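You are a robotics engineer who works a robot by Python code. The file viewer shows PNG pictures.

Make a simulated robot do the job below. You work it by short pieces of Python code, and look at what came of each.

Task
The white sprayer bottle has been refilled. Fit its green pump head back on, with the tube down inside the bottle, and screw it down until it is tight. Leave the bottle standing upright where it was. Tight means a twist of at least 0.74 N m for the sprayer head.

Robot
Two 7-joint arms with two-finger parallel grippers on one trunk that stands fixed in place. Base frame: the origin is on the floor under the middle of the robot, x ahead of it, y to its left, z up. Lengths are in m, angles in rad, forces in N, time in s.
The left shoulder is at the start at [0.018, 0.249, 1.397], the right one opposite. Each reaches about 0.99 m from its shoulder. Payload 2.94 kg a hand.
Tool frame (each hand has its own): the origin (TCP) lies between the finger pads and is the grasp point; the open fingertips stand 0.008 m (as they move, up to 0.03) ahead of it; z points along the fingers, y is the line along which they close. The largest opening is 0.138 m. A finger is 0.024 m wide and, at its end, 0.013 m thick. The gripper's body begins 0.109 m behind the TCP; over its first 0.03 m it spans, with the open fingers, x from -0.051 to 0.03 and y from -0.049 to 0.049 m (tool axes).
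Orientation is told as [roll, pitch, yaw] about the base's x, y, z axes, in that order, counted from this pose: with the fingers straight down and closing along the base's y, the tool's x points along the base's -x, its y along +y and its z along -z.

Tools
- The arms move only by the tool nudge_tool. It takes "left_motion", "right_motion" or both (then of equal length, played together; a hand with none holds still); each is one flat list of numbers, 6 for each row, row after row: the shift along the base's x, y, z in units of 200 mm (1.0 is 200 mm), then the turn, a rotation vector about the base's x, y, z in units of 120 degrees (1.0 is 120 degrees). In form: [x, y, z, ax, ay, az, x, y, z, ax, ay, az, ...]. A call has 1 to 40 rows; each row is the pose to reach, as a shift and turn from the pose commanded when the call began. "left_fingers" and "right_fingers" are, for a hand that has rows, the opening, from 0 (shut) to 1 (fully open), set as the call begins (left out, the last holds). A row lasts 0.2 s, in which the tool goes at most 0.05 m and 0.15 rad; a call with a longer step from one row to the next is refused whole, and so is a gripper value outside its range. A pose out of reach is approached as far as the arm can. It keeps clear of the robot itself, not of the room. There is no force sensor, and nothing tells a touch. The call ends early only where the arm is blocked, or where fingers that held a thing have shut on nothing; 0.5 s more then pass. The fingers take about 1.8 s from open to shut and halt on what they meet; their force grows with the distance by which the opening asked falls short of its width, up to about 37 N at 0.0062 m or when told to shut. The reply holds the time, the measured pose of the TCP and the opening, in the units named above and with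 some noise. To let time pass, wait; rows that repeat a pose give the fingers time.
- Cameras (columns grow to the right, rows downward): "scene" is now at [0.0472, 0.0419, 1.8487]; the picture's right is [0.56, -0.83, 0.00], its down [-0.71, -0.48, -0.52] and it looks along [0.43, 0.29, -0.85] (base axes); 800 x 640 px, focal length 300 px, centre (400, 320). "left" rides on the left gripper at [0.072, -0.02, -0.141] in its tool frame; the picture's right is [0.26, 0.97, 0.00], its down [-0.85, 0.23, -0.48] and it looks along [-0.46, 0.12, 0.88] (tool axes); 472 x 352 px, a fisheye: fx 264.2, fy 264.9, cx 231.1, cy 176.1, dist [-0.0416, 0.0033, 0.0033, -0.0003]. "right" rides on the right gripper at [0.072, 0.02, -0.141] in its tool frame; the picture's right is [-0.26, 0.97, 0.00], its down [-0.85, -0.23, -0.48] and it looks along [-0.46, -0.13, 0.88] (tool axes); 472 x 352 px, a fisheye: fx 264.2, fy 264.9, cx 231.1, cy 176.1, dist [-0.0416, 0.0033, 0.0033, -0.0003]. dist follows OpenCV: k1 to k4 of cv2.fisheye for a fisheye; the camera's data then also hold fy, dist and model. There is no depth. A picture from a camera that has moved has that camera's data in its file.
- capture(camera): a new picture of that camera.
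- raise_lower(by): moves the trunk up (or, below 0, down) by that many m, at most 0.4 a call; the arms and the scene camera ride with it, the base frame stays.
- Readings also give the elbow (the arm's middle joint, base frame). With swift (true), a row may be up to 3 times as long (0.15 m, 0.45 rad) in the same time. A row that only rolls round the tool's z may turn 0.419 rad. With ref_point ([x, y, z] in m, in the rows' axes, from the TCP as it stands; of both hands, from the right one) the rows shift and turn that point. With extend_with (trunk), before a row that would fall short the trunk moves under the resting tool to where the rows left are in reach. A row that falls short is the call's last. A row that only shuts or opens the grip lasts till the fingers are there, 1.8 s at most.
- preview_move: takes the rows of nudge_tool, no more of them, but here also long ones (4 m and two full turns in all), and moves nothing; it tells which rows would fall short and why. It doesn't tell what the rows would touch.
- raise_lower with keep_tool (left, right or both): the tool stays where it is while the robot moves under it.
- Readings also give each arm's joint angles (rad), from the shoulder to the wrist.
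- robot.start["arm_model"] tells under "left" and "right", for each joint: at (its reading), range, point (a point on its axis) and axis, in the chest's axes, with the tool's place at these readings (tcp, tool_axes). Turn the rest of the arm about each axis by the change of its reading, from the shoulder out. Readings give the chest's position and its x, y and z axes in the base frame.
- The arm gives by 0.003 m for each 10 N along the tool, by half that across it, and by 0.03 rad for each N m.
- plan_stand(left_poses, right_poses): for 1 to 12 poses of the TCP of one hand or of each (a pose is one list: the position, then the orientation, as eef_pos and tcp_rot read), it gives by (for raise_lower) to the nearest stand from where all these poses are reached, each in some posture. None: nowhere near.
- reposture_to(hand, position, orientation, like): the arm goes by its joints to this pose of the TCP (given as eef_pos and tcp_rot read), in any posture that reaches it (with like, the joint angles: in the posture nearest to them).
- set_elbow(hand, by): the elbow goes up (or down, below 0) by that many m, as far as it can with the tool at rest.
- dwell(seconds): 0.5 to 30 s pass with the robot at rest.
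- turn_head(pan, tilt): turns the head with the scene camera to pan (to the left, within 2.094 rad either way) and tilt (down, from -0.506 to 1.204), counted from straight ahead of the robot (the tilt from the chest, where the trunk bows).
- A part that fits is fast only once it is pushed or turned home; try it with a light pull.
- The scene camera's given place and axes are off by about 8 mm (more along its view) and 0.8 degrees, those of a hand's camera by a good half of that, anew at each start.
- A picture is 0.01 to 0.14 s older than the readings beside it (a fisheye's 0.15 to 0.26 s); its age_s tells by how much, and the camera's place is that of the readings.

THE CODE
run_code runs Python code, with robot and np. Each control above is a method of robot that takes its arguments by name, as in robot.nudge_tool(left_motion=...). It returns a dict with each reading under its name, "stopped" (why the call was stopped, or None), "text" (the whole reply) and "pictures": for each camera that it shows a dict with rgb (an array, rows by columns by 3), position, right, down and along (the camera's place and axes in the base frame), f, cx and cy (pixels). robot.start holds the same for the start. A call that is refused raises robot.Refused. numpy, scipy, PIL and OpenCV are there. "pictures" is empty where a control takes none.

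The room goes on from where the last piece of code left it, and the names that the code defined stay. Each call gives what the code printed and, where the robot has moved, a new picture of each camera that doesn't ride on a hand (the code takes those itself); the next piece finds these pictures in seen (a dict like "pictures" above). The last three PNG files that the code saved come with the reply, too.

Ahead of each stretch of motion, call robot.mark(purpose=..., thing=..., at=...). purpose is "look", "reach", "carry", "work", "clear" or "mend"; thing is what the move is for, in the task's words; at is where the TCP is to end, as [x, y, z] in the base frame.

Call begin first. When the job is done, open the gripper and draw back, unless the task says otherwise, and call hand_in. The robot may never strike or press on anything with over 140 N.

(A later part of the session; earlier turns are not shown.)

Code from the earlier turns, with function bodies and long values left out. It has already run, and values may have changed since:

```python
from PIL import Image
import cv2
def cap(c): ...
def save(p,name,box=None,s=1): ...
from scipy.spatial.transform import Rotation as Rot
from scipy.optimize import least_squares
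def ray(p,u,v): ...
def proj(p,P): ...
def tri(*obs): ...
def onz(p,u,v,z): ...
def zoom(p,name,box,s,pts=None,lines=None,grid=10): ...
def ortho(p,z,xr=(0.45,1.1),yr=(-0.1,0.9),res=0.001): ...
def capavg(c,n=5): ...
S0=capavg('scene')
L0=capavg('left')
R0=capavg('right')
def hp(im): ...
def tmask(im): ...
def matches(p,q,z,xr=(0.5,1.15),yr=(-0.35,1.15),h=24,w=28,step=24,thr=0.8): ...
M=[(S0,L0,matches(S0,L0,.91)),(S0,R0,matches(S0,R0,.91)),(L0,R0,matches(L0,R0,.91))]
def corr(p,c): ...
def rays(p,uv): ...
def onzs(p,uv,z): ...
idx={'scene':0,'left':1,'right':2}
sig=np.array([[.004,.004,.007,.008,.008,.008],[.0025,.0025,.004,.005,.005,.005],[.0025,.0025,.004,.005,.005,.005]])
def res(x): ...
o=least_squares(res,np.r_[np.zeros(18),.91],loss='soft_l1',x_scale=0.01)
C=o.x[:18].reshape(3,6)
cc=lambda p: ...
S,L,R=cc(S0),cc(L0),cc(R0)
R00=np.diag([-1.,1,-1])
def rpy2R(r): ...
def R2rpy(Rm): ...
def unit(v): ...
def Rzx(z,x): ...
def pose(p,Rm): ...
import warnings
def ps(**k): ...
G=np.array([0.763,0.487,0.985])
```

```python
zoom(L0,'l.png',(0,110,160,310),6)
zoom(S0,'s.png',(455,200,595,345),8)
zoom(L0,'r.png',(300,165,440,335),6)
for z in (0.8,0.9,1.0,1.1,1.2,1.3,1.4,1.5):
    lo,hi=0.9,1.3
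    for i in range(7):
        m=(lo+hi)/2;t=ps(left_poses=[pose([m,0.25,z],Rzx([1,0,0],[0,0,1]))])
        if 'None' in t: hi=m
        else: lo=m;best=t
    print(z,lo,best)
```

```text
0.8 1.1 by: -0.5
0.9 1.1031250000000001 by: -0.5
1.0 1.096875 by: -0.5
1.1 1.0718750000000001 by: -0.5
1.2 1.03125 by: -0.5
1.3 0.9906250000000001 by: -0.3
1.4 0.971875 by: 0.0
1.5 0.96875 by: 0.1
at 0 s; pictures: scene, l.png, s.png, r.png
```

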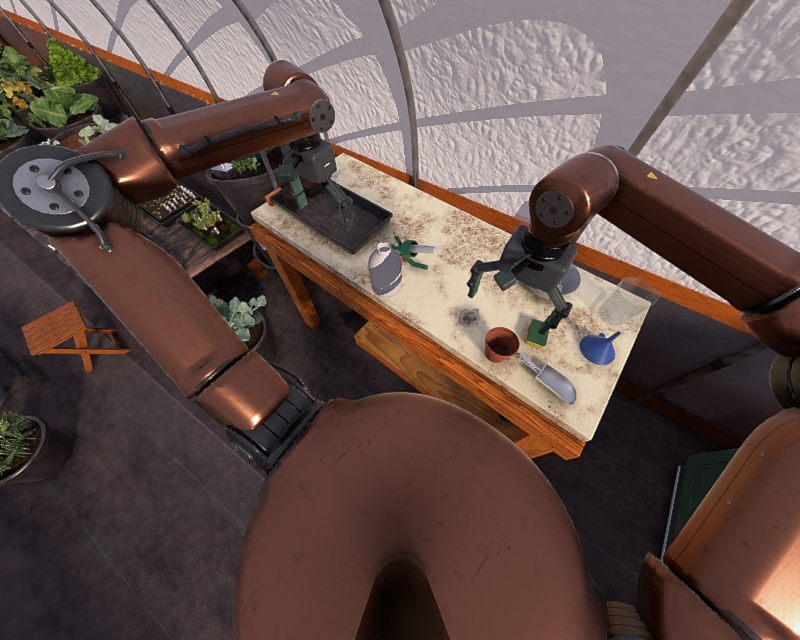

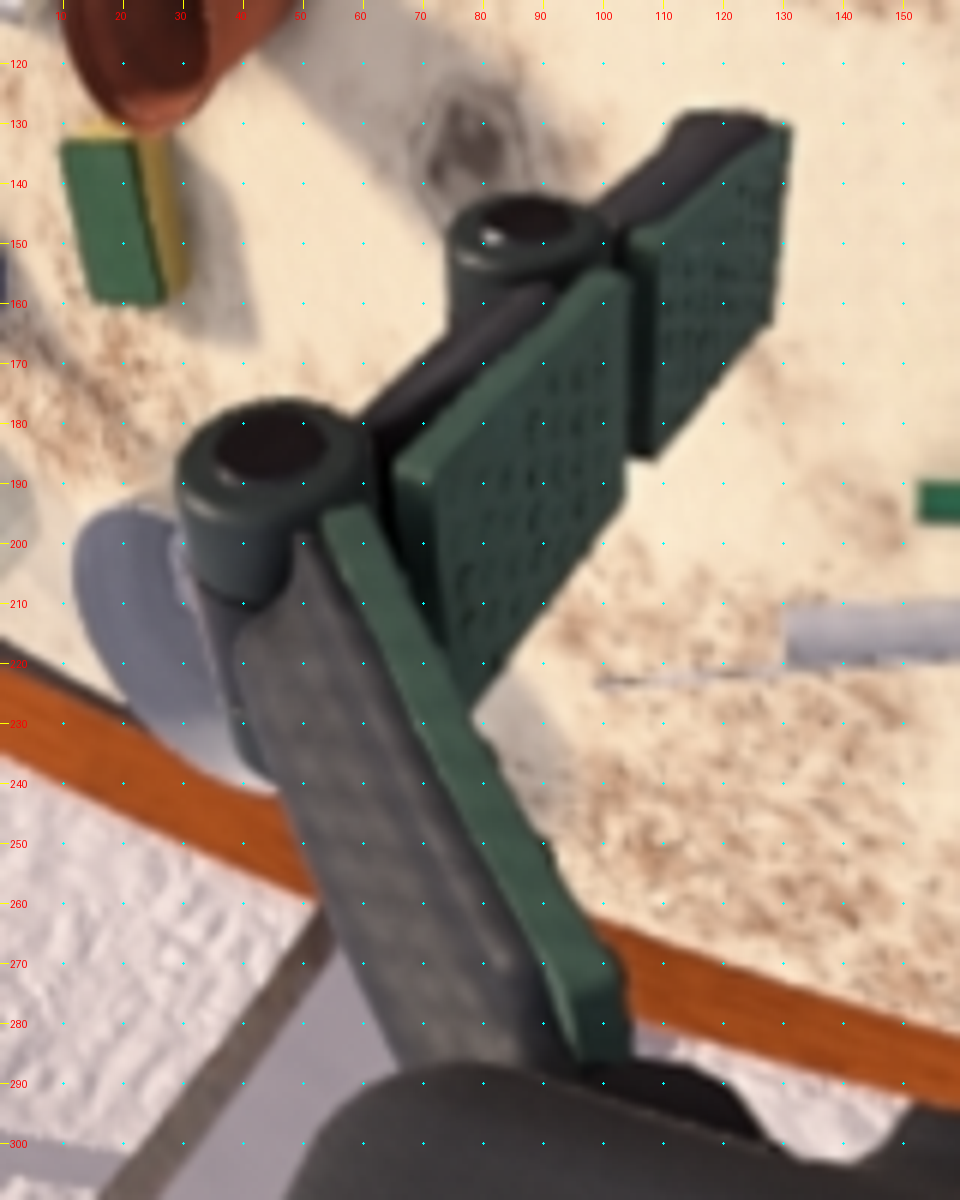

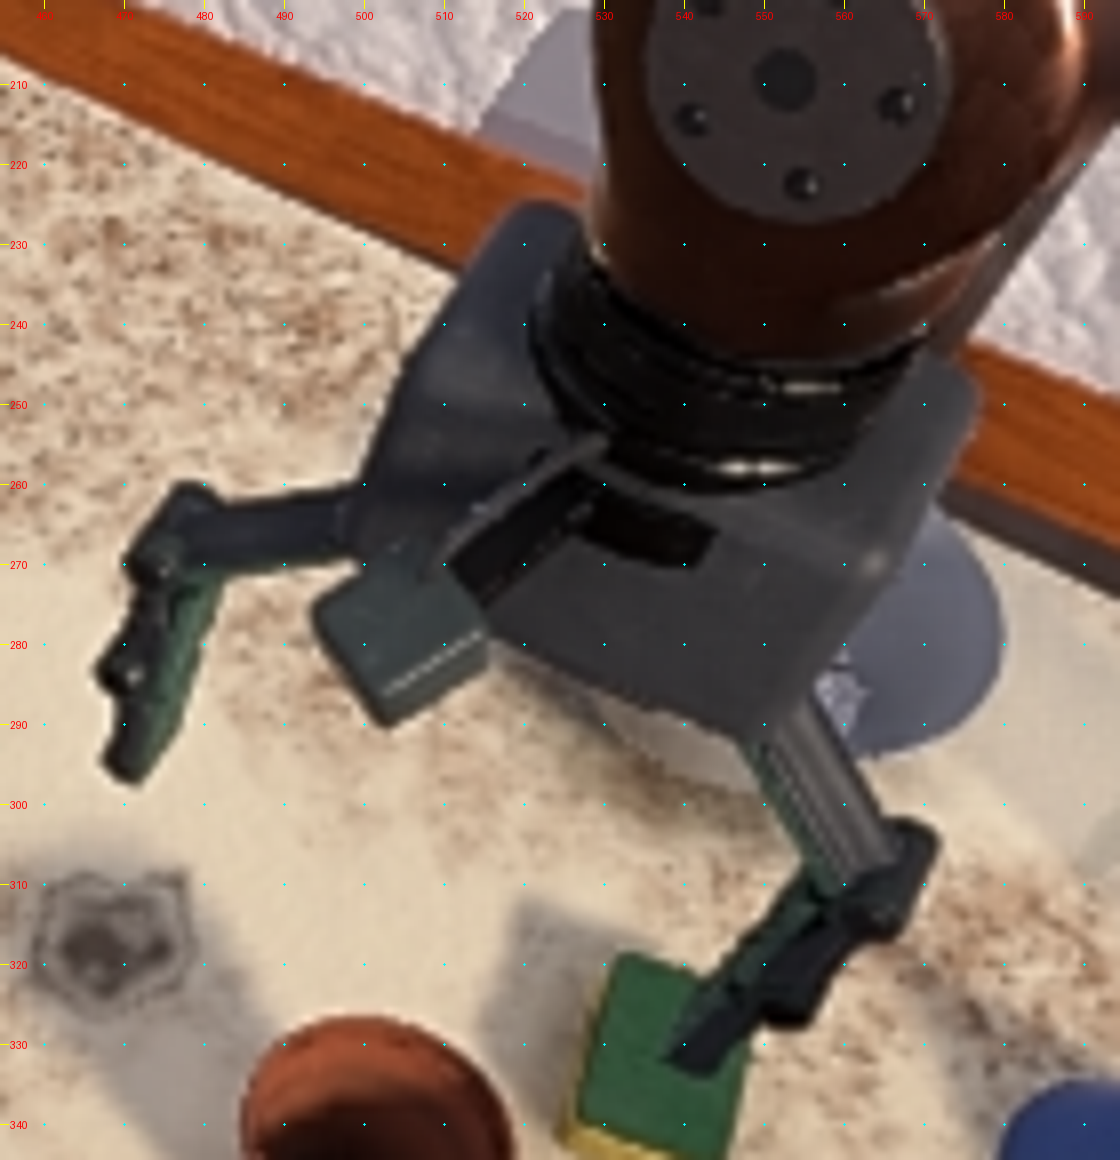

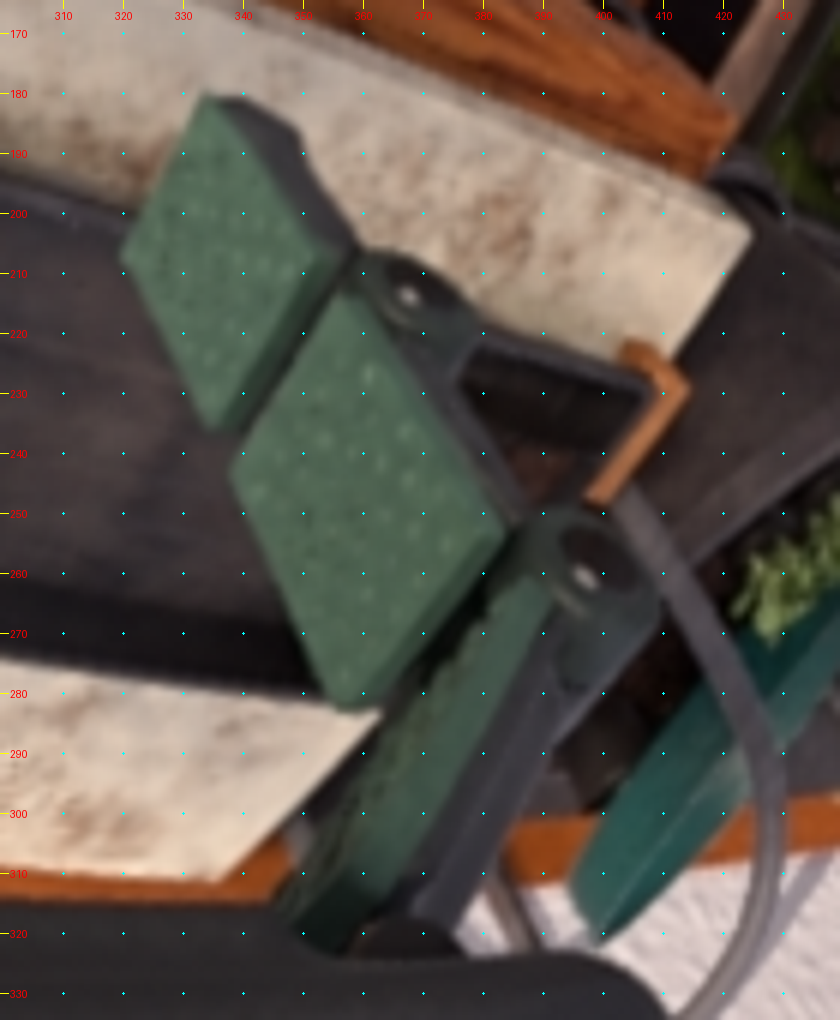

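```python
def state():
    r=robot.capture(camera='left');return r
st=state();print(st['text'])
def tcp(r,h): return np.array(r[h+'_eef_pos']),rpy2R(r[h+'_tcp_rot'])
pL,RL=tcp(robot.start,'left')
def intool(p,u,v,T,ax,val):
    o,d=ray(p,u,v);o=T[1].T@(o-T[0]);d=T[1].T@d
    return (o+d*(val-o[ax])/d[ax]).round(4)
for P in (L0,L):
  print('--')
  for uv in [(131.5,130.5),(128.3,163.5),(109,152),(109,186),(104,156),(103.5,192),(72,189)]:
    print(uv,intool(P,*uv,(pL,RL),1,-0.069))
  for uv in [(333.5,180),(319.5,207),(353,207),(334,236),(357,213),(337.5,243),(381,254),(355,282)]:
    print(uv,intool(P,*uv,(pL,RL),1,0.069))
  for uv in [(44,183),(87,145.5),(400,257.5),(368,211)]:
    print(uv,intool(P,*uv,(pL,RL),0,0.014))
def circ(c,r,ax=(0,0,1),n=48):
    ax=unit(ax);u=unit(np.cross(ax,[1,0.01,0.02]));v=np.cross(ax,u);t=np.linspace(0,2*np.pi,n+1)
    return np.array(c)+r*(np.outer(np.cos(t),u)+np.outer(np.sin(t),v))
Bxy=[0.6145,0.4976]
ls=[circ(Bxy+[z],r) for z,r in[(0.905,.056),(1.03,.056),(1.09,.0225),(1.113,.0225)]]
a=unit([0,-0.895,0.446]);rim=np.array([0.7629,0.4696,0.9934])
ls+=[circ(rim,.032,a),circ(rim-.035*a,.032,a),circ(rim+.103*a,.013,a),circ(rim-.1176*a,.015,a)]
zoom(S,'s.png',(360,225,460,305),11,lines=ls)
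zoom(L,'l.png',(90,115,240,245),8,lines=ls)
zoom(R,'r.png',(380,85,472,195),8,lines=ls)
```

```text
taken
--
(131.5, 130.5) [ 0.0056 -0.069   0.0179]
(128.3, 163.5) [-0.0199 -0.069   0.0186]
(109, 152) [ 0.0065 -0.069  -0.0198]
(109, 186) [-0.0169 -0.069  -0.0177]
(104, 156) [ 0.0072 -0.069  -0.0267]
(103.5, 192) [-0.0158 -0.069  -0.0263]
(72, 189) [ 0.0082 -0.069  -0.0614]
(333.5, 180) [0.0119 0.069  0.0044]
(319.5, 207) [-0.0111  0.069   0.0051]
(353, 207) [ 0.0133  0.069  -0.0293]
(334, 236) [-0.0101  0.069  -0.0275]
(357, 213) [ 0.0135  0.069  -0.0353]
(337.5, 243) [-0.0098  0.069  -0.0343]
(381, 254) [ 0.0134  0.069  -0.0681]
(355, 282) [-0.0091  0.069  -0.0658]
(44, 183) [ 0.014  -0.0775 -0.0703]
(87, 145.5) [ 0.014  -0.0766 -0.0325]
(400, 257.5) [ 0.014   0.0815 -0.07  ]
(368, 211) [ 0.014   0.0793 -0.0312]
--
(131.5, 130.5) [ 0.0125 -0.069   0.0057]
(128.3, 163.5) [-0.0111 -0.069   0.0056]
(109, 152) [ 0.0129 -0.069  -0.029 ]
(109, 186) [-0.0088 -0.069  -0.0275]
(104, 156) [ 0.0135 -0.069  -0.0353]
(103.5, 192) [-0.0079 -0.069  -0.0353]
(72, 189) [ 0.0141 -0.069  -0.0676]
(333.5, 180) [0.0112 0.069  0.0086]
(319.5, 207) [-0.0128  0.069   0.0097]
(353, 207) [ 0.0129  0.069  -0.0267]
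(334, 236) [-0.0115  0.069  -0.0247]
(357, 213) [ 0.0131  0.069  -0.033 ]
(337.5, 243) [-0.0111  0.069  -0.0318]
(381, 254) [ 0.0133  0.069  -0.0671]
(355, 282) [-0.0101  0.069  -0.0645]
(44, 183) [ 0.014  -0.0828 -0.0693]
(87, 145.5) [ 0.014  -0.0822 -0.0298]
(400, 257.5) [ 0.014   0.0816 -0.0691]
(368, 211) [ 0.014   0.0789 -0.0294]
at 0 s; pictures: s.png, l.png, r.png
```

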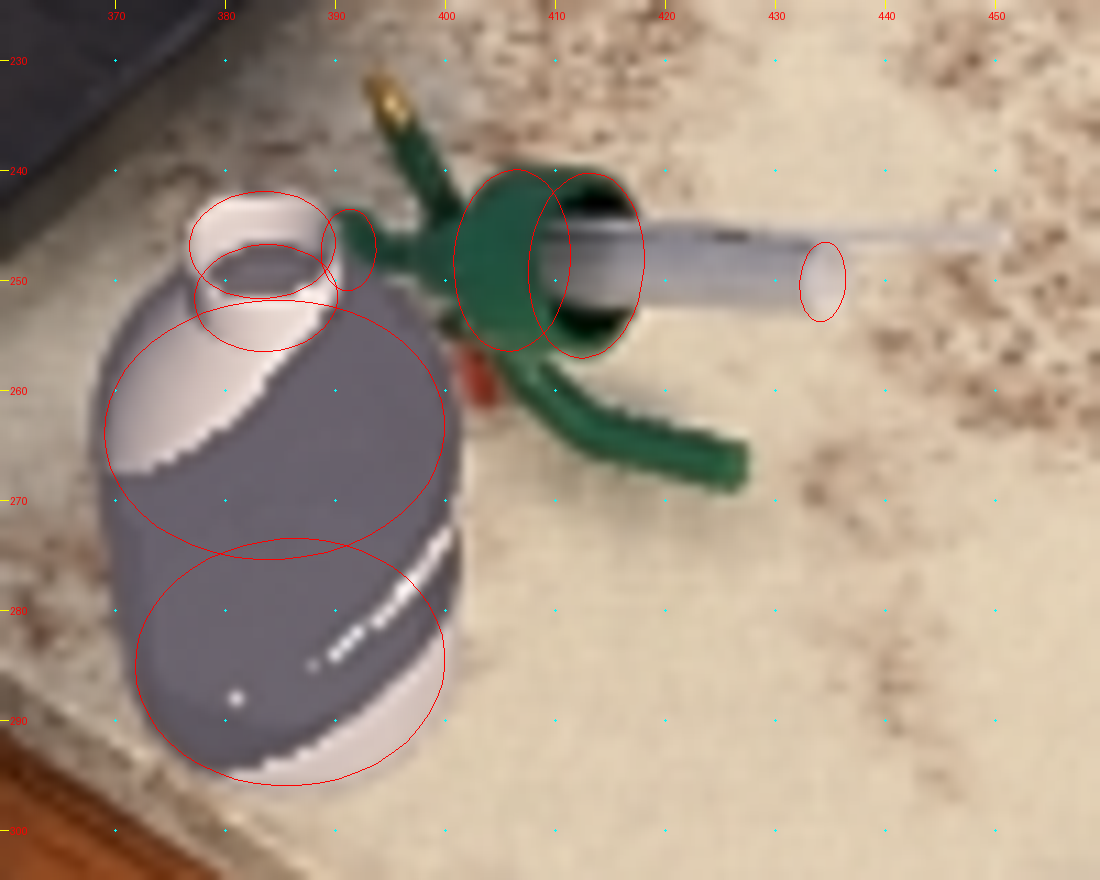

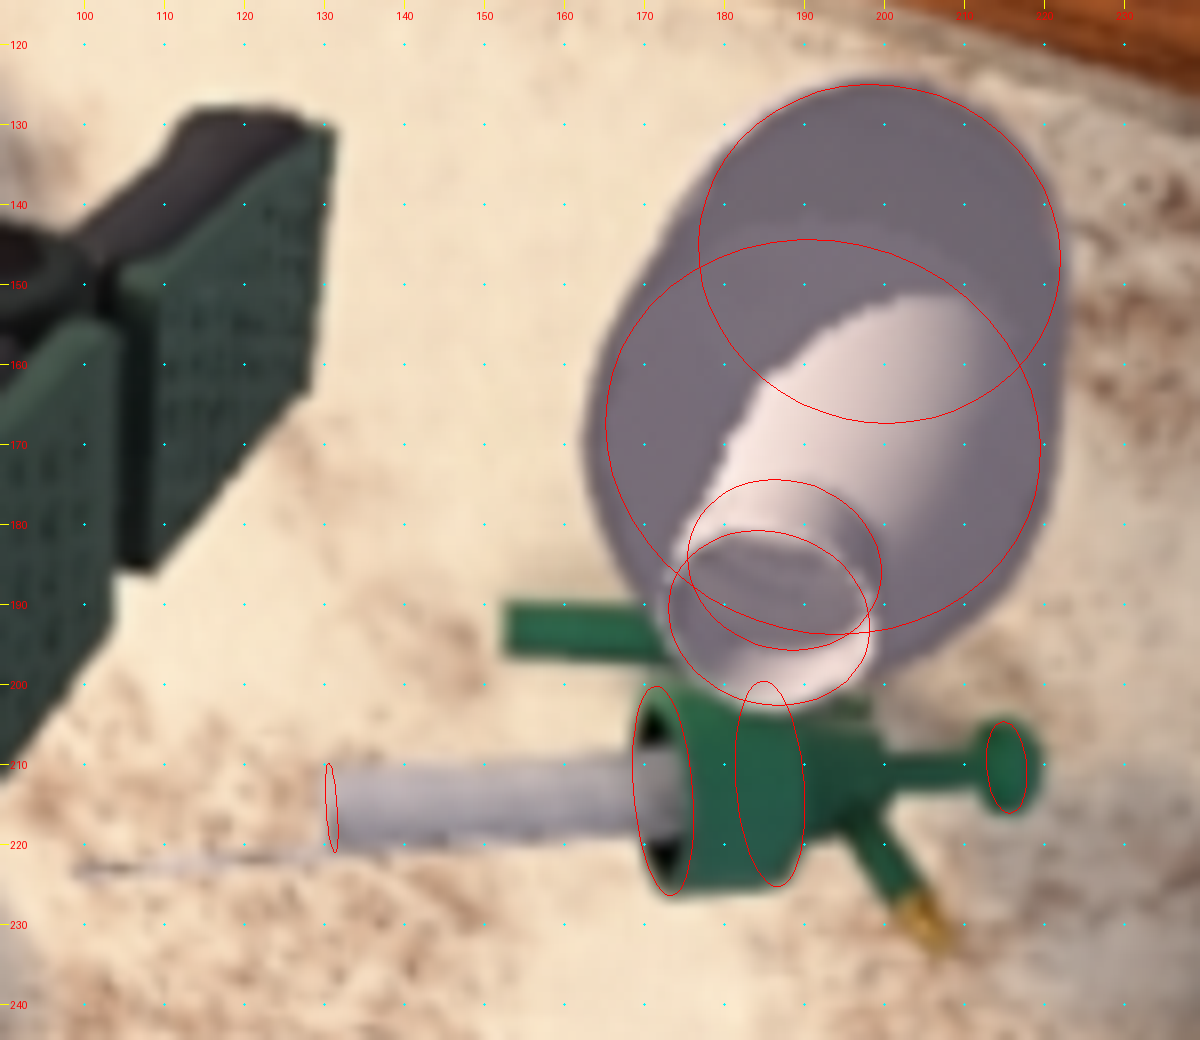

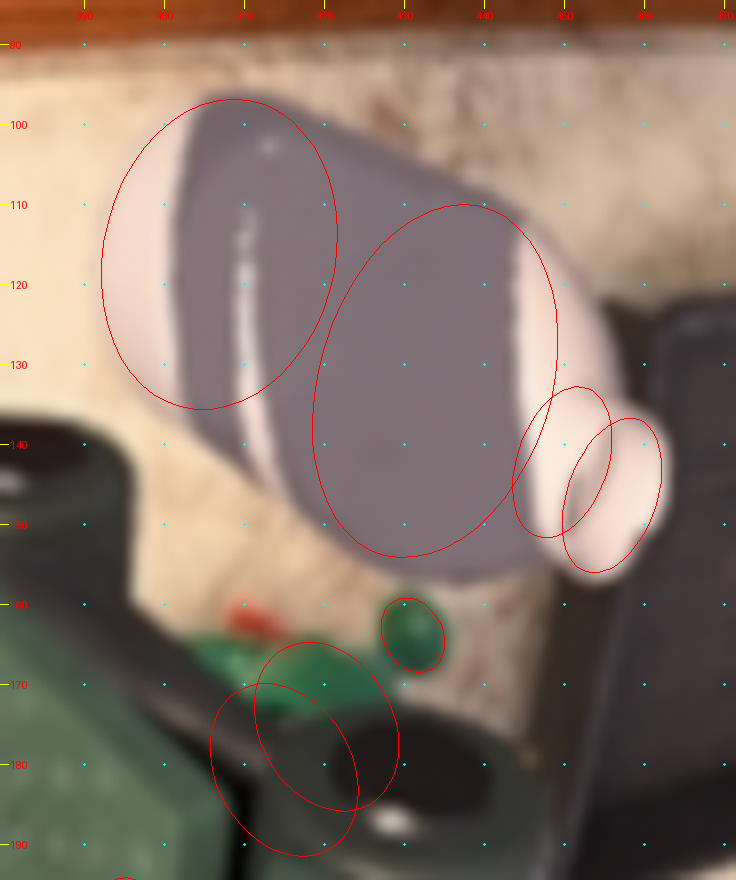

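```python
import re
def byof(**k):
    t=ps(**k);m=re.search(r'by: (-?[\d.]+)',t);return float(m.group(1)) if m else None
for by in (0,-.1,-.2,-.3,-.4,-.5):
    out=[]
    for dz in (0,-0.3):
        z=1.397+by+dz;lo,hi=0.8,1.2
        for i in range(8):
            m=(lo+hi)/2;t=byof(left_poses=[pose([m,0.25,z],Rzx([1,0,0],[0,0,1]))])
            if t is None or t<by-1e-6: hi=m
            else: lo=m
        out.append(round(lo,3))
    print(by,out)
n=np.array([0,a[2],-a[1]])
def graspR(phi,psi):
    phi,psi=np.radians([phi,psi]);u=np.cos(psi)*n-np.sin(psi)*np.array([1,0,0])
    return Rzx(np.cos(phi)*a-np.sin(phi)*u,-a)
G=rim-0.018*a
for phi in(95,105,116,125):
    print(phi,[(psi,byof(left_poses=[pose(G-0.011*graspR(phi,psi)[:,2],graspR(phi,psi))])) for psi in(5,10,15,20,25)])
for az in (35,45,55,65,75):
    A=np.radians(az)
    print('R',az,[(el,byof(right_poses=[pose([0.6145,0.4976,0.96],Rzx([np.cos(A),np.sin(A),-np.tan(np.radians(el))],[0,0,1]))])) for el in(0,10,20)])
print(byof(left_poses=[pose([0.6145,0.4976,1.25],R00)]),byof(left_poses=[pose([0.6145,0.4976,1.25],R00)],right_poses=[pose([0.6145,0.4976,0.96],Rzx([.57,.82,0],[0,0,1]))]))
print(byof(left_poses=[pose([0.6145,0.4976,1.14],R00)],right_poses=[pose([0.6145,0.4976,0.96],Rzx([.57,.82,0],[0,0,1]))]))
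```

```text
0 [0.972, 0.8]
-0.1 [0.875, 0.8]
-0.2 [0.892, 0.811]
-0.3 [0.919, 0.839]
-0.4 [0.956, 0.877]
-0.5 [1.105, 1.041]
95 [(5, None), (10, None), (15, None), (20, -0.3), (25, -0.3)]
105 [(5, None), (10, None), (15, None), (20, -0.3), (25, -0.3)]
116 [(5, None), (10, None), (15, -0.3), (20, -0.3), (25, -0.3)]
125 [(5, None), (10, -0.4), (15, -0.3), (20, -0.3), (25, -0.3)]
R 35 [(0, -0.4), (10, -0.4), (20, -0.4)]
R 45 [(0, -0.4), (10, -0.4), (20, -0.4)]
R 55 [(0, -0.4), (10, -0.4), (20, -0.4)]
R 65 [(0, -0.4), (10, -0.4), (20, -0.4)]
R 75 [(0, -0.4), (10, -0.4), (20, -0.4)]
0.1 None
-0.4
at 0 s; pictures: scene
```

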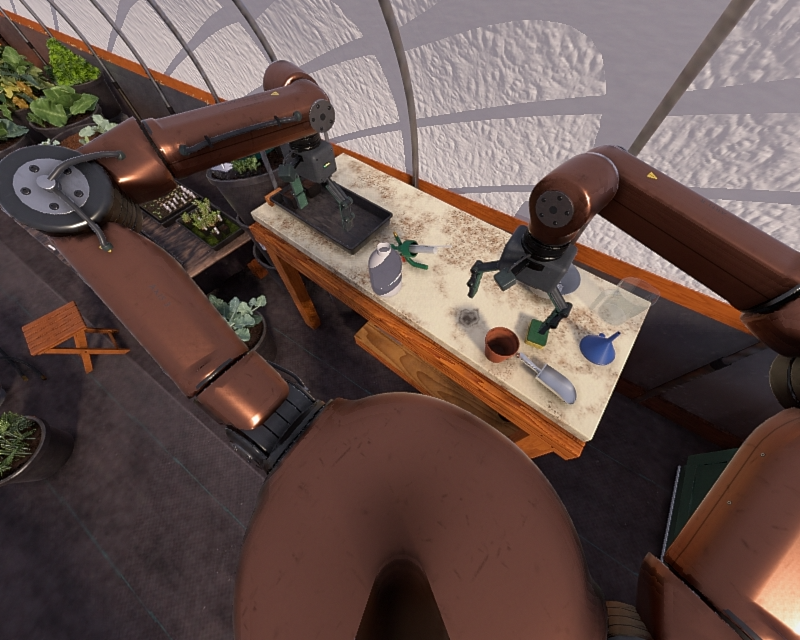

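```python
AM={h:{k:np.array(v) for k,v in robot.start['arm_model'][h].items()} for h in('left','right')}
def chest(r): return np.array(r['chest position']),np.array(r['chest axes']).T
def fk(h,q,ch,pts=False):
    m=AM[h];Rm=np.eye(3);t=np.zeros(3);P=[]
    for i in range(7):
        P.append(ch[0]+ch[1]@(Rm@m['point'][i]+t))
        Ri=Rot.from_rotvec(unit(m['axis'][i])*(q[i]-m['at'][i])).as_matrix()
        t=t+Rm@(m['point'][i]-Ri@m['point'][i]);Rm=Rm@Ri
    p=ch[0]+ch[1]@(Rm@m['tcp']+t);Rt=ch[1]@Rm@m['tool_axes'].T
    return (p,Rt,np.array(P)) if pts else (p,Rt)
def ik(h,p,Rm,ch,q0,w=0.003):
    lo,hi=AM[h]['range'].T;q0=np.clip(q0,lo+.021,hi-.021)
    def f(q):
        pp,RR=fk(h,q,ch);return np.r_[pp-p,.3*Rot.from_matrix(RR@Rm.T).as_rotvec(),w*(q-q0)]
    o=least_squares(f,q0,bounds=(lo+.02,hi-.02));return o.x,np.linalg.norm(o.fun[:6])
ch0=chest(robot.start)
print(fk('left',robot.start['left_joint angles'],ch0))
def chby(by,pitch=0.2):
    x=np.interp(-by,[0,.1,.2,.3,.4,.5],[0,.003,.02,.047,.084,.133])
    return ch0[0]+[x,0,by],Rot.from_euler('y',pitch).as_matrix()
Bc=np.array([0.6145,0.4976,0])
def headR(az): # columns: a, n, a x n with nozzle toward azimuth az
    A=np.radians(az);aa=np.array([0,0,-1.]);nn=np.array([np.cos(A),np.sin(A),0]);return np.stack([aa,nn,np.cross(aa,nn)],1)
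H0=np.stack([a,n,np.cross(a,n)],1)
for by in(-.33,-.37,-.4):
    ch=chby(by);print('by',by)
    Rg=graspR(118,13);q=np.array(robot.start['left_joint angles']);Ri=headR(165)@H0.T@Rg
    for nm,p,Rm in[('pre',G-.09*Rg[:,2],Rg),('grasp',G-.011*Rg[:,2],Rg),('high',Bc+[0,0,1.33]-.011*Ri[:,2],Ri),('low',Bc+[0,0,1.115]-.011*Ri[:,2],Ri),('top',Bc+[0,0,1.15],Rzx([0,0,-1],Ri[:,2]))]:
        q,e=ik('left',p,Rm,ch,q);print(nm,q.round(2),round(e,4),fk('left',q,ch,True)[2][3].round(2))
    for az in(30,40,50,60):
        A=np.radians(az);Rm=Rzx([np.cos(A),np.sin(A),-.1],[0,0,1])
        q,e=ik('right',Bc+[0,0,.96]+.01*Rm[:,2],Rm,ch,np.array([1.6,0,-1.3,.9,-1.2,0,-1]));print('R',az,q.round(2),round(e,4))
print(Ri.round(2))
```

```text
(array([0.43324716, 0.53622288, 1.35890519]), array([[-1.00007091e+00, -7.55183350e-04,  2.17536408e-03],
       [-7.60818851e-04,  9.99999945e-01,  9.64293862e-04],
       [-2.17559617e-03,  9.72032177e-04, -1.00007043e+00]]))
by -0.33
pre [-1.1   2.55  1.61  1.03  1.78 -1.59 -1.2 ] 0.0171 [0.33 0.47 1.22]
grasp [-1.13  2.55  1.43  1.08  1.87 -1.4  -1.2 ] 0.0174 [0.33 0.47 1.21]
high [-0.87  1.66  1.17  1.95  1.38  0.47 -2.66] 0.0002 [0.05 0.61 1.15]
low [-1.09  1.82  0.77  1.98  1.48  1.08 -2.98] 0.0001 [0.09 0.61 1.17]
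top [-0.66  2.55  0.76  0.66 -0.85  1.86 -0.73] 0.0007 [0.29 0.46 1.29]
R 30 [ 1.77 -0.38 -1.51  0.8  -0.06 -1.01 -1.34] 0.0003
R 40 [ 1.52 -0.35 -1.2   0.88 -0.37 -0.79 -1.62] 0.0001
R 50 [ 1.65 -0.19 -1.42  0.98 -0.25 -0.63 -1.4 ] 0.0001
R 60 [ 1.75 -0.09 -1.55  0.95 -0.42 -0.39 -1.06] 0.0001
by -0.37
pre [-1.04  2.55  1.62  1.    1.79 -1.67 -1.22] 0.016 [0.34 0.47 1.2 ]
grasp [-1.13  2.55  1.55  1.04  1.81 -1.52 -1.2 ] 0.0109 [0.34 0.47 1.17]
high [-0.83  1.65  1.25  1.94  1.29  0.38 -2.54] 0.0002 [0.06 0.62 1.11]
low [-0.94  1.68  0.78  2.04  1.41  0.89 -2.92] 0.0001 [0.07 0.62 1.1 ]
top [-0.68  2.55  0.95  0.56 -1.01  1.99 -0.75] 0.0017 [0.3  0.46 1.25]
R 30 [ 1.75 -0.38 -1.34  0.87 -0.12 -1.07 -1.49] 0.0001
R 40 [ 1.59 -0.32 -1.2   0.99 -0.26 -0.88 -1.67] 0.0001
R 50 [ 1.74 -0.15 -1.42  1.09 -0.13 -0.71 -1.43] 0.0001
R 60 [ 1.86 -0.05 -1.59  1.07 -0.26 -0.46 -1.09] 0.0001
by -0.4
pre [-0.99  2.55  1.62  0.97  1.79 -1.72 -1.22] 0.0167 [0.34 0.46 1.18]
grasp [-1.12  2.55  1.63  1.02  1.78 -1.61 -1.21] 0.0081 [0.35 0.47 1.15]
high [-0.83  1.64  1.31  1.92  1.2   0.33 -2.42] 0.0001 [0.07 0.62 1.08]
low [-0.87  1.59  0.83  2.07  1.37  0.76 -2.87] 0.0001 [0.05 0.62 1.06]
top [-0.56  2.55  0.79  0.59 -0.92  1.99 -0.75] 0.0103 [0.3  0.45 1.24]
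R 30 [ 1.76 -0.38 -1.26  0.92 -0.12 -1.11 -1.57] 0.0001
R 40 [ 1.64 -0.31 -1.18  1.05 -0.19 -0.94 -1.7 ] 0.0001
R 50 [ 1.8  -0.12 -1.41  1.16 -0.06 -0.76 -1.46] 0.0001
R 60 [ 1.94 -0.01 -1.61  1.14 -0.17 -0.5  -1.1 ] 0.0001
[[-0.41 -0.47  0.78]
 [ 0.22 -0.88 -0.41]
 [ 0.88 -0.    0.47]]
at 0 s; pictures: none, as the robot has not moved
```

```python
from scipy.spatial.transform import Slerp
rng=np.random.default_rng(0)
ch=chby(-.36)
lo,hi=AM['left']['range'].T
Rg=graspR(118,13)
sols=[]
for i in range(30):
    q,e=ik('left',G-.011*Rg[:,2],Rg,ch,rng.uniform(lo,hi),w=0.001)
    if e<.001: sols.append(q)
for q in sorted(sols,key=lambda q:(q[5]>0,q[2])): print(q.round(2),fk('left',q,ch,True)[2][3].round(2),np.minimum(q-lo,hi-q).min().round(2))
for nm,p,Rm in[('top',Bc+[0,0,1.14],Rzx([0,0,-1],[1,0,0])),('now',pL+[.1,0,-.05],Rzx([0,0,-1],[0,1,0]))]:
    print(nm);sols=[]
    c=ch if nm=='top' else ch0
    for i in range(24):
        q,e=ik('left',p,Rm,c,rng.uniform(lo,hi),w=0.001)
        if e<.001: sols.append(q)
    for q in sorted(sols,key=lambda q:(q[5]>0,q[2])): print(q.round(2),fk('left',q,c,True)[2][3].round(2),np.minimum(q-lo,hi-q).min().round(2))
```

```text
[ 1.45  1.06 -0.47  1.19  1.15 -1.99 -1.18] [0.41 0.48 1.06] 0.02
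[ 1.45  1.06 -0.47  1.19  1.15 -1.99 -1.18] [0.41 0.48 1.06] 0.02
[ 1.75  0.37  0.99  0.84 -0.79 -1.99 -2.05] [0.49 0.27 1.07] 0.02
[ 1.79  0.35  1.09  0.83 -0.9  -1.95 -2.08] [0.49 0.26 1.08] 0.06
[ 2.07  0.34  1.83  0.79 -1.65 -1.63 -2.16] [0.48 0.23 1.17] 0.38
[ 2.33  0.49  2.55  0.84 -2.4  -1.32 -2.04] [0.44 0.25 1.25] 0.02
[ 2.32  1.16 -2.55  0.85 -0.66  1.29  1.47] [0.36 0.45 1.25] 0.02
[ 2.32  1.16 -2.54  0.85 -0.66  1.29  1.48] [0.36 0.45 1.25] 0.02
[ 1.48  1.02 -0.21  0.83 -2.34  1.99  1.52] [0.41 0.47 1.07] 0.02
[ 1.48  1.02 -0.21  0.83 -2.34  1.99  1.52] [0.41 0.47 1.07] 0.02
[ 1.48  1.02 -0.21  0.83 -2.34  1.99  1.52] [0.41 0.47 1.07] 0.02
[1.76 0.32 1.28 1.21 1.99 1.98 0.65] [0.49 0.26 1.07] 0.03
[2.21 0.35 2.01 1.21 1.28 1.47 0.62] [0.46 0.22 1.21] 0.54
[2.28 0.4  2.14 1.2  1.14 1.38 0.65] [0.45 0.23 1.24] 0.43
top
[ 2.43  1.43 -1.82  1.27  2.04 -1.92 -2.82] [0.28 0.51 1.26] 0.08
[ 2.3   1.45 -1.61  1.28  1.98 -1.99 -2.79] [0.29 0.52 1.25] 0.02
[ 2.3   1.45 -1.61  1.28  1.98 -1.99 -2.79] [0.29 0.52 1.25] 0.02
[ 2.3   1.45 -1.61  1.28  1.98 -1.99 -2.79] [0.29 0.52 1.25] 0.02
[ 2.28  0.4   1.71  0.87 -1.89 -1.99  2.27] [0.44 0.24 1.25] 0.02
[ 2.28  0.4   1.71  0.87 -1.89 -1.99  2.27] [0.44 0.24 1.25] 0.02
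[ 2.36  1.4  -1.87  0.87 -1.21  1.97 -0.09] [0.3  0.51 1.25] 0.04
[ 2.32  1.41 -1.79  0.87 -1.25  1.99 -0.08] [0.3  0.51 1.25] 0.02
[ 2.32  1.41 -1.79  0.87 -1.25  1.99 -0.08] [0.3  0.51 1.25] 0.02
[ 2.32  1.41 -1.79  0.87 -1.25  1.99 -0.08] [0.3  0.51 1.25] 0.02
[ 2.32  1.41 -1.79  0.87 -1.25  1.99 -0.08] [0.3  0.51 1.25] 0.02
[ 2.26  0.37  1.54  1.28  1.16  1.99 -1.31] [0.44 0.22 1.25] 0.02
[ 2.26  0.37  1.54  1.28  1.16  1.99 -1.31] [0.44 0.22 1.25] 0.02
[ 2.47  0.42  1.85  1.25  0.91  1.78 -1.17] [0.4  0.23 1.31] 0.23
[ 2.57  0.48  2.02  1.22  0.75  1.68 -1.07] [0.37 0.24 1.33] 0.32
now
[ 0.97  1.4  -0.48  1.61  1.61 -1.99 -1.13] [0.21 0.58 1.42] 0.02
[ 0.97  1.4  -0.48  1.61  1.61 -1.99 -1.13] [0.21 0.58 1.42] 0.02
[ 0.97  1.4  -0.48  1.61  1.61 -1.99 -1.13] [0.21 0.58 1.42] 0.02
[-0.84  2.42  0.71  1.42  2.26 -1.37 -1.4 ] [0.18 0.5  1.61] 0.14
[ 1.88  1.55 -1.92  1.23 -1.16  1.55  1.53] [0.19 0.56 1.56] 0.45
[ 1.58  1.55 -1.48  1.22 -1.3   1.67  1.57] [0.19 0.57 1.52] 0.34
[ 1.56  1.55 -1.44  1.22 -1.31  1.68  1.57] [0.19 0.57 1.52] 0.33
[ 1.19  1.48 -0.85  1.21 -1.53  1.85  1.6 ] [0.2  0.58 1.47] 0.15
[-0.8   2.5   0.32  1.13 -0.61  1.34  1.3 ] [0.19 0.49 1.62] 0.07
[1.6  0.18 1.45 1.63 1.56 1.99 0.06] [0.42 0.23 1.42] 0.02
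[1.6  0.18 1.45 1.63 1.56 1.99 0.06] [0.42 0.23 1.42] 0.02
[1.87 0.2  1.78 1.63 1.31 1.68 0.1 ] [0.4  0.21 1.52] 0.33
[1.89 0.21 1.81 1.62 1.29 1.66 0.11] [0.4  0.21 1.53] 0.35
[1.89 0.21 1.81 1.62 1.29 1.65 0.11] [0.4  0.21 1.53] 0.35
[1.97 0.24 1.91 1.62 1.21 1.56 0.14] [0.39 0.21 1.56] 0.44
[2.31 0.53 2.36 1.54 0.71 1.17 0.42] [0.32 0.27 1.68] 0.2
at 0 s; pictures: none, as the robot has not moved
```

```python
def ikc(h,p,Rm,ch,q0):
    lo,hi=AM[h]['range'].T;q0=np.clip(q0,lo+.03,hi-.03)
    def f(q):
        pp,RR=fk(h,q,ch);m=np.minimum(q-lo,hi-q)
        return np.r_[pp-p,.3*Rot.from_matrix(RR@Rm.T).as_rotvec(),.001*(q-q0),.01*np.maximum(0,.5-m)]
    o=least_squares(f,q0,bounds=(lo+.02,hi-.02));return o.x,np.linalg.norm(o.fun[:6])
def handpts(op,side=-1):
    ky=op/2+.013;s=(ky-.033)/.065;adv=.065*np.sqrt(1-s*s)-.043
    P=[]
    for sg in(1,-1):
        for x in(-.013,0,.013):
            for z,t in[(.008,.013),(-.01,.013),(-.03,.02),(-.05,.016),(-.069,.022)]:
                P+=[[x,sg*(op/2+t),z+adv],[x,sg*op/2,z+adv]]
            for f in(.33,.66): P.append([x,sg*(.033+(ky-.033)*f+.01),-.112+f*(.043+adv)])
    for x in(-.051,0,.03):
        for y in(-.05,0,.05): P+=[[x,y,-.109],[x,y*1.15,-.17]]
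    P+=[[.072+i,side*.02+j,-.145+k] for i in(-.015,.015) for j in(-.015,.015) for k in(-.015,.015)]
    return np.array(P)
def bottledist(P):
    r=np.hypot(*(P[:,:2]-Bc[:2]).T);zs=np.linspace(.9,1.113,100);rs=np.interp(zs,[.9,1.04,1.06,1.075,1.09,1.113],[.061,.061,.056,.045,.024,.024])
    return np.min(np.hypot(r[:,None]-rs,P[:,2:3]-zs)).round(4)
ch=chby(-.33)
qC=np.array([2.1,1.3,-1.8,1.2,2.1,-1.5,-1.2])
for phi,psi in[(118,12),(110,8),(105,8),(100,10),(110,4)]:
    Rg=graspR(phi,psi);print('==',phi,psi,'clear',[bottledist(G-d*Rg[:,2]+handpts(.085)@Rg.T) for d in(.011,.04,.07,.1)])
    q=qC
    for nm,p,Rm in[('pre',G-.09*Rg[:,2],Rg),('grasp',G-.011*Rg[:,2],Rg)]:
        q,e=ikc('left',p,Rm,ch,q);print(nm,q.round(2),round(e,4),fk('left',q,ch,True)[2][3].round(2))
    qg=q
    for az in(110,140,170):
        Ri=headR(az)@H0.T@Rg;q=qg;sl=Slerp([0,1],Rot.from_matrix([Rg,Ri]))
        for t in(.33,.66,1):
            q,e=ikc('left',(G-.12*Rg[:,2])*(1-t)+t*(Bc+[0,0,1.33]),sl(t).as_matrix(),ch,q)
        print(az,'high',q.round(2),round(e,4),end=' ')
        q,e=ikc('left',Bc+[0,0,1.115],Ri,ch,q);print('low',q.round(2),round(e,4),fk('left',q,ch,True)[2][3].round(2))
for z in(1.13,1.2):
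    q,e=ikc('left',Bc+[0,0,z],R00,ch,qC);print('top',q.round(2),round(e,4),fk('left',q,ch,True)[2][3].round(2))
```

```text
== 118 12 clear [np.float64(0.012), np.float64(0.0122), np.float64(0.0136), np.float64(0.0199)]
pre [ 2.22  1.23 -1.89  1.1   2.   -1.51 -1.23] 0.0 [0.35 0.47 1.27]
grasp [ 2.12  1.24 -1.91  1.17  1.98 -1.36 -1.2 ] 0.0 [0.36 0.48 1.24]
110 high [ 1.28  1.51 -0.95  0.94  0.55  1.62 -1.43] 0.0001 low [ 0.76  1.24 -0.48  0.92  0.24  1.72 -1.6 ] 0.0001 [0.26 0.57 0.98]
140 high [ 2.16  1.96 -2.07  1.61  0.9   1.06 -2.01] 0.0 low [ 1.62  1.82 -2.07  1.67  1.09  1.43 -2.48] 0.0 [0.17 0.6  1.17]
170 high [ 1.06  2.24 -0.94  2.09  1.83  0.73 -2.9 ] 0.0004 low [-0.45  2.5  -0.31  2.07  2.01  1.72 -2.98] 0.0007 [0.24 0.49 1.3 ]
== 110 8 clear [np.float64(0.0149), np.float64(0.0173), np.float64(0.0181), np.float64(0.0241)]
pre [ 2.22  1.09 -2.07  0.73  2.31 -1.58 -1.53] 0.0001 [0.38 0.43 1.27]
grasp [ 2.14  1.13 -2.07  0.91  2.29 -1.41 -1.46] 0.0 [0.38 0.45 1.25]
110 high [ 2.95  2.34 -2.06  2.15  2.16 -0.33 -2.98] 0.2387 low [ 2.95  2.53 -2.55  2.34  1.63 -0.07 -2.98] 0.2671 [0.05 0.59 0.99]
140 high [ 2.11  2.01 -1.94  1.61  0.7   0.93 -1.87] 0.0 low [ 1.68  1.92 -2.07  1.74  0.99  1.23 -2.44] 0.0 [0.14 0.6  1.18]
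170 high [ 2.92  2.32 -2.39  2.04  0.59 -0.02 -2.12] 0.0011 low [ 2.56  2.38 -2.55  2.15  1.27  0.42 -2.98] 0.0221 [0.02 0.6  1.07]
== 105 8 clear [np.float64(0.0153), np.float64(0.0174), np.float64(0.0182), np.float64(0.0241)]
pre [ 2.16  1.06 -2.02  0.56  2.37 -1.66 -1.62] 0.0002 [0.39 0.42 1.25]
grasp [ 2.1   1.13 -2.03  0.82  2.36 -1.45 -1.53] 0.0 [0.38 0.45 1.24]
110 high [ 2.95  2.31 -2.01  2.12  2.18 -0.46 -2.98] 0.2424 low [ 1.11  1.56 -1.3   1.04  0.54  1.74 -1.87] 0.0002 [0.24 0.59 1.09]
140 high [ 2.09  2.01 -1.89  1.55  0.56  0.94 -1.73] 0.0 low [ 1.72  1.95 -2.07  1.73  0.9   1.16 -2.36] 0.0 [0.12 0.61 1.18]
170 high [ 2.58  2.24 -2.11  2.05  0.69  0.01 -2.09] 0.0004 low [ 2.67  2.47 -2.55  2.18  1.23  0.19 -2.98] 0.011 [0.02 0.6  1.03]
== 100 10 clear [np.float64(0.0133), np.float64(0.0138), np.float64(0.0149), np.float64(0.0212)]
pre [ 2.12  1.11 -1.92  0.57  2.37 -1.65 -1.63] 0.0002 [0.38 0.44 1.24]
grasp [ 2.05  1.18 -1.91  0.83  2.36 -1.45 -1.54] 0.0 [0.37 0.47 1.23]
110 high [ 2.95  2.28 -1.96  2.07  2.24 -0.6  -2.98] 0.2541 low [ 1.2   1.54 -1.38  0.95  0.47  1.79 -1.84] 0.0002 [0.25 0.59 1.1 ]
140 high [ 2.95  2.28 -2.13  2.1   1.84 -0.38 -2.98] 0.1287 low [ 1.77  1.96 -2.08  1.67  0.77  1.14 -2.24] 0.0 [0.12 0.6  1.18]
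170 high [ 2.01  2.2  -1.65  2.    0.63  0.15 -1.89] 0.0 low [ 2.52  2.37 -2.44  2.19  1.32  0.21 -2.98] 0.0016 [0.02 0.6  1.07]
== 110 4 clear [np.float64(0.019), np.float64(0.0215), np.float64(0.0244), np.float64(0.0297)]
pre [ 2.03  0.96 -1.55  0.41  1.91 -1.82 -1.62] 0.0021 [0.42 0.39 1.22]
grasp [ 2.07  1.06 -1.98  0.74  2.27 -1.54 -1.53] 0.0 [0.4  0.43 1.23]
110 high [ 2.95  2.33 -2.1   2.17  2.08 -0.28 -2.98] 0.2226 low [ 1.12  1.62 -1.4   1.18  0.69  1.68 -1.99] 0.0001 [0.23 0.6  1.1 ]
140 high [ 2.11  2.05 -1.93  1.68  0.72  0.83 -1.92] 0.0 low [ 1.7   1.96 -2.07  1.81  1.04  1.15 -2.51] 0.0 [0.12 0.61 1.18]
170 high [ 2.95  2.33 -2.43  1.97 -0.08 -0.02 -1.49] 0.0014 low [ 1.87  2.11 -2.07  1.88 -1.67 -0.77  0.25] 0.0 [0.07 0.6  1.17]
top [ 2.54  1.41 -2.1   1.32  2.13 -1.75  0.28] 0.0001 [0.27 0.5  1.31]
top [ 2.6   1.29 -2.12  1.09  2.18 -1.88  0.19] 0.0001 [0.28 0.47 1.33]
at 0 s; pictures: none, as the robot has not moved
```

```python
Rw=graspR(114,22);pw=np.array([0.70,0.50,1.23])
qw,e=ikc('left',pw,Rw,ch0,np.array([2.0,1.3,-2.0,1.3,2.0,-1.3,-1.3]));print(qw.round(2),e)
for t in np.linspace(0,1,6):
    p_,R_,P_=fk('left',np.array(robot.start['left_joint angles'])*(1-t)+t*qw,ch0,True);print(p_.round(2),R_[:,2].round(2),P_[3].round(2))
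robot.mark(purpose='reach',thing='green pump head',at=pw.tolist())
r=robot.reposture_to(hand='left',position=pw.tolist(),orientation=R2rpy(Rw).tolist(),like=qw.tolist());print(r['text'])
L1=capavg('left');r1=r
if r['stopped'] is None:
    r=robot.raise_lower(by=-0.34,keep_tool='left');print(r['text'])
L2=capavg('left');S2=capavg('scene');R2=capavg('right')
save(L2,'l.png',None,2);save(R2,'r.png',None,2)
```

```text
[ 1.85  1.3  -2.04  1.43  1.93 -0.92 -1.05] 4.353139081192508e-06
[0.43 0.54 1.36] [ 0.  0. -1.] [0.08 0.55 1.61]
[0.44 0.6  1.31] [ 0.16 -0.14 -0.98] [0.05 0.59 1.56]
[0.49 0.61 1.24] [ 0.24 -0.25 -0.94] [0.08 0.61 1.5 ]
[0.56 0.56 1.18] [ 0.25 -0.3  -0.92] [0.14 0.6  1.47]
[0.63 0.51 1.17] [ 0.26 -0.22 -0.94] [0.21 0.57 1.49]
[0.7  0.5  1.23] [ 0.34 -0.01 -0.94] [0.26 0.51 1.56]
time_s: 5.2
left_eef_pos: [0.7015, 0.5006, 1.2298]
left_tcp_rot: [0.342, -0.073, -1.413]
left_opening: 0.1379
left_joint angles: [1.857, 1.306, -2.044, 1.435, 1.936, -0.923, -1.047]
left_elbow: [0.266, 0.5121, 1.5558]
right_eef_pos: [0.4289, 0.0499, 1.3569]
right_tcp_rot: [0.001, 0.0, 0.001]
right_opening: 0.1382
right_joint angles: [1.89, 0.63, -1.264, 1.545, -1.189, 1.677, -1.796]
right_elbow: [0.3865, -0.2939, 1.5655]
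trunk travel left (down, up): [-0.567, 0.167]
chest position: [0.0026, 0.0009, 1.3963]
chest axes: [[1.0, 0.0, -0.0078], [0.0, 1.0, -0.0003], [0.0078, 0.0003, 1.0]]
head pan, tilt: [0.595, 1.025]
time_s: 11.0
left_eef_pos: [0.7011, 0.5009, 1.2296]
left_tcp_rot: [0.343, -0.071, -1.419]
left_opening: 0.1379
left_joint angles: [2.48, 1.323, -1.854, 1.052, 1.991, -1.669, -1.21]
left_elbow: [0.2943, 0.4784, 1.3099]
right_eef_pos: [0.4284, 0.0515, 1.0191]
right_tcp_rot: [0.001, 0.0, 0.001]
right_opening: 0.1382
right_joint angles: [1.911, 0.588, -0.983, 1.714, -1.299, 1.866, -1.534]
right_elbow: [0.4739, -0.2775, 1.1693]
trunk travel left (down, up): [-0.227, 0.507]
chest position: [0.0671, -0.0, 1.0571]
chest axes: [[0.9822, -0.0001, -0.1878], [0.0, 1.0, -0.0003], [0.1878, 0.0003, 0.9822]]
head pan, tilt: [0.595, 1.025]
at 11 s; pictures: scene, l.png, r.png
```

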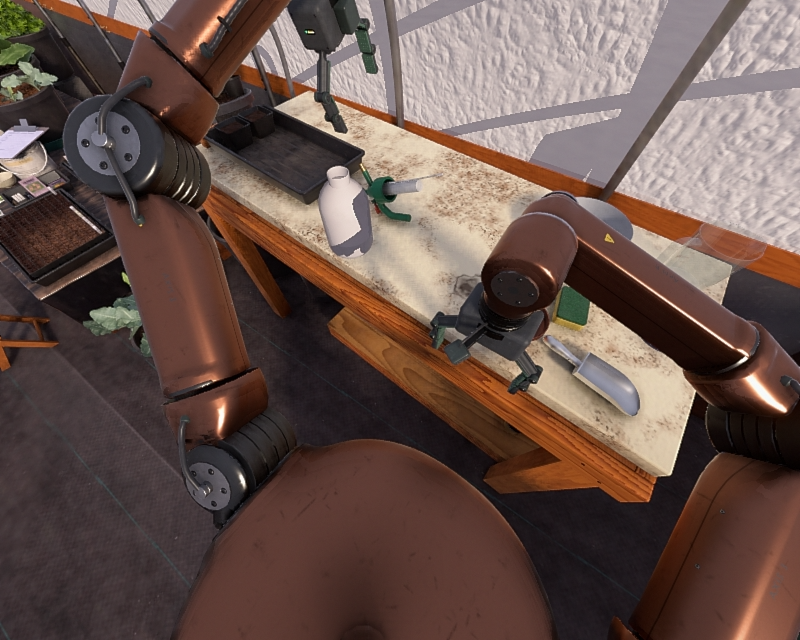

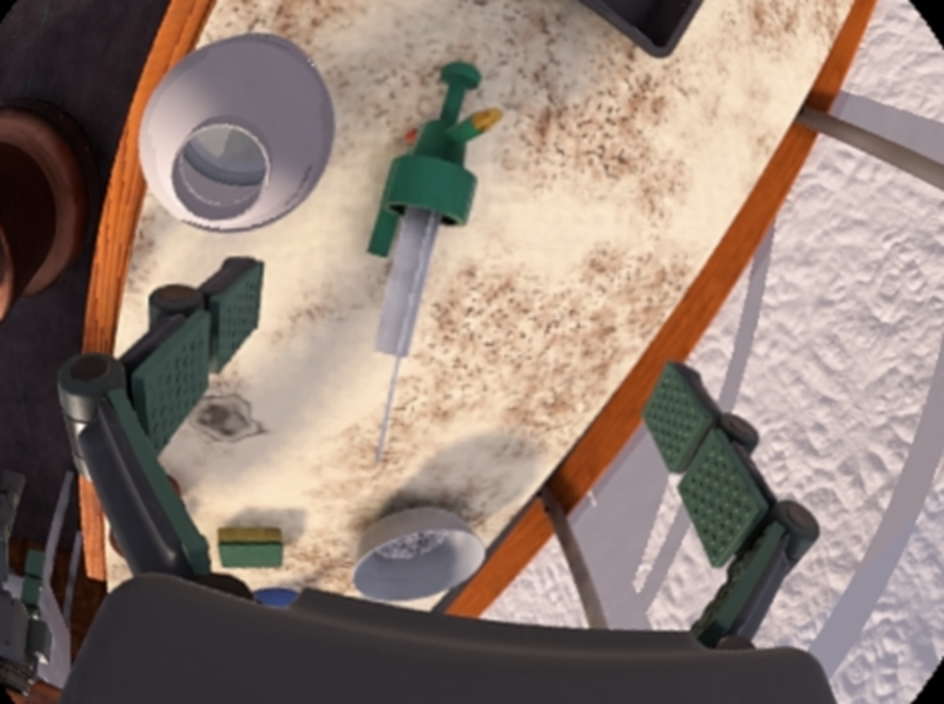

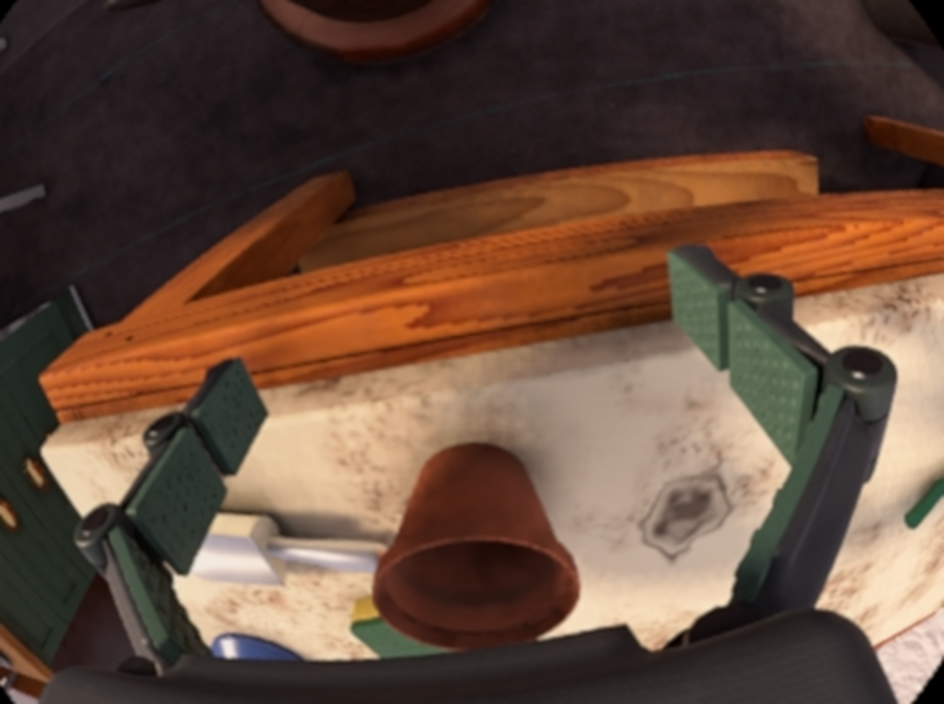

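```python
r2=r
views=[S0,L0,R0,S2,L2,R2]
def mm(p,q):
    pc,qc=cc(p),cc(q)
    return (p,q,matches(pc,qc,.903,w=14))
M=[mm(S0,L0),mm(S0,R0),mm(L0,R0),mm(S2,S0),mm(S2,L2),mm(L0,L2),mm(S2,R0),mm(R0,R2),mm(S0,R2),mm(S2,L0)]
print([len(m[2]) for m in M])
zoom(R0,'r.png',(325,115,455,245),8)
zoom(cc(L2),'l.png',(60,10,270,240),5,lines=ls)
zoom(cc(S2),'s.png',(310,155,440,265),9,lines=ls)
```

```text
[254, 165, 145, 239, 195, 191, 133, 21, 21, 182]
at 11 s; pictures: r.png, l.png, s.png
```

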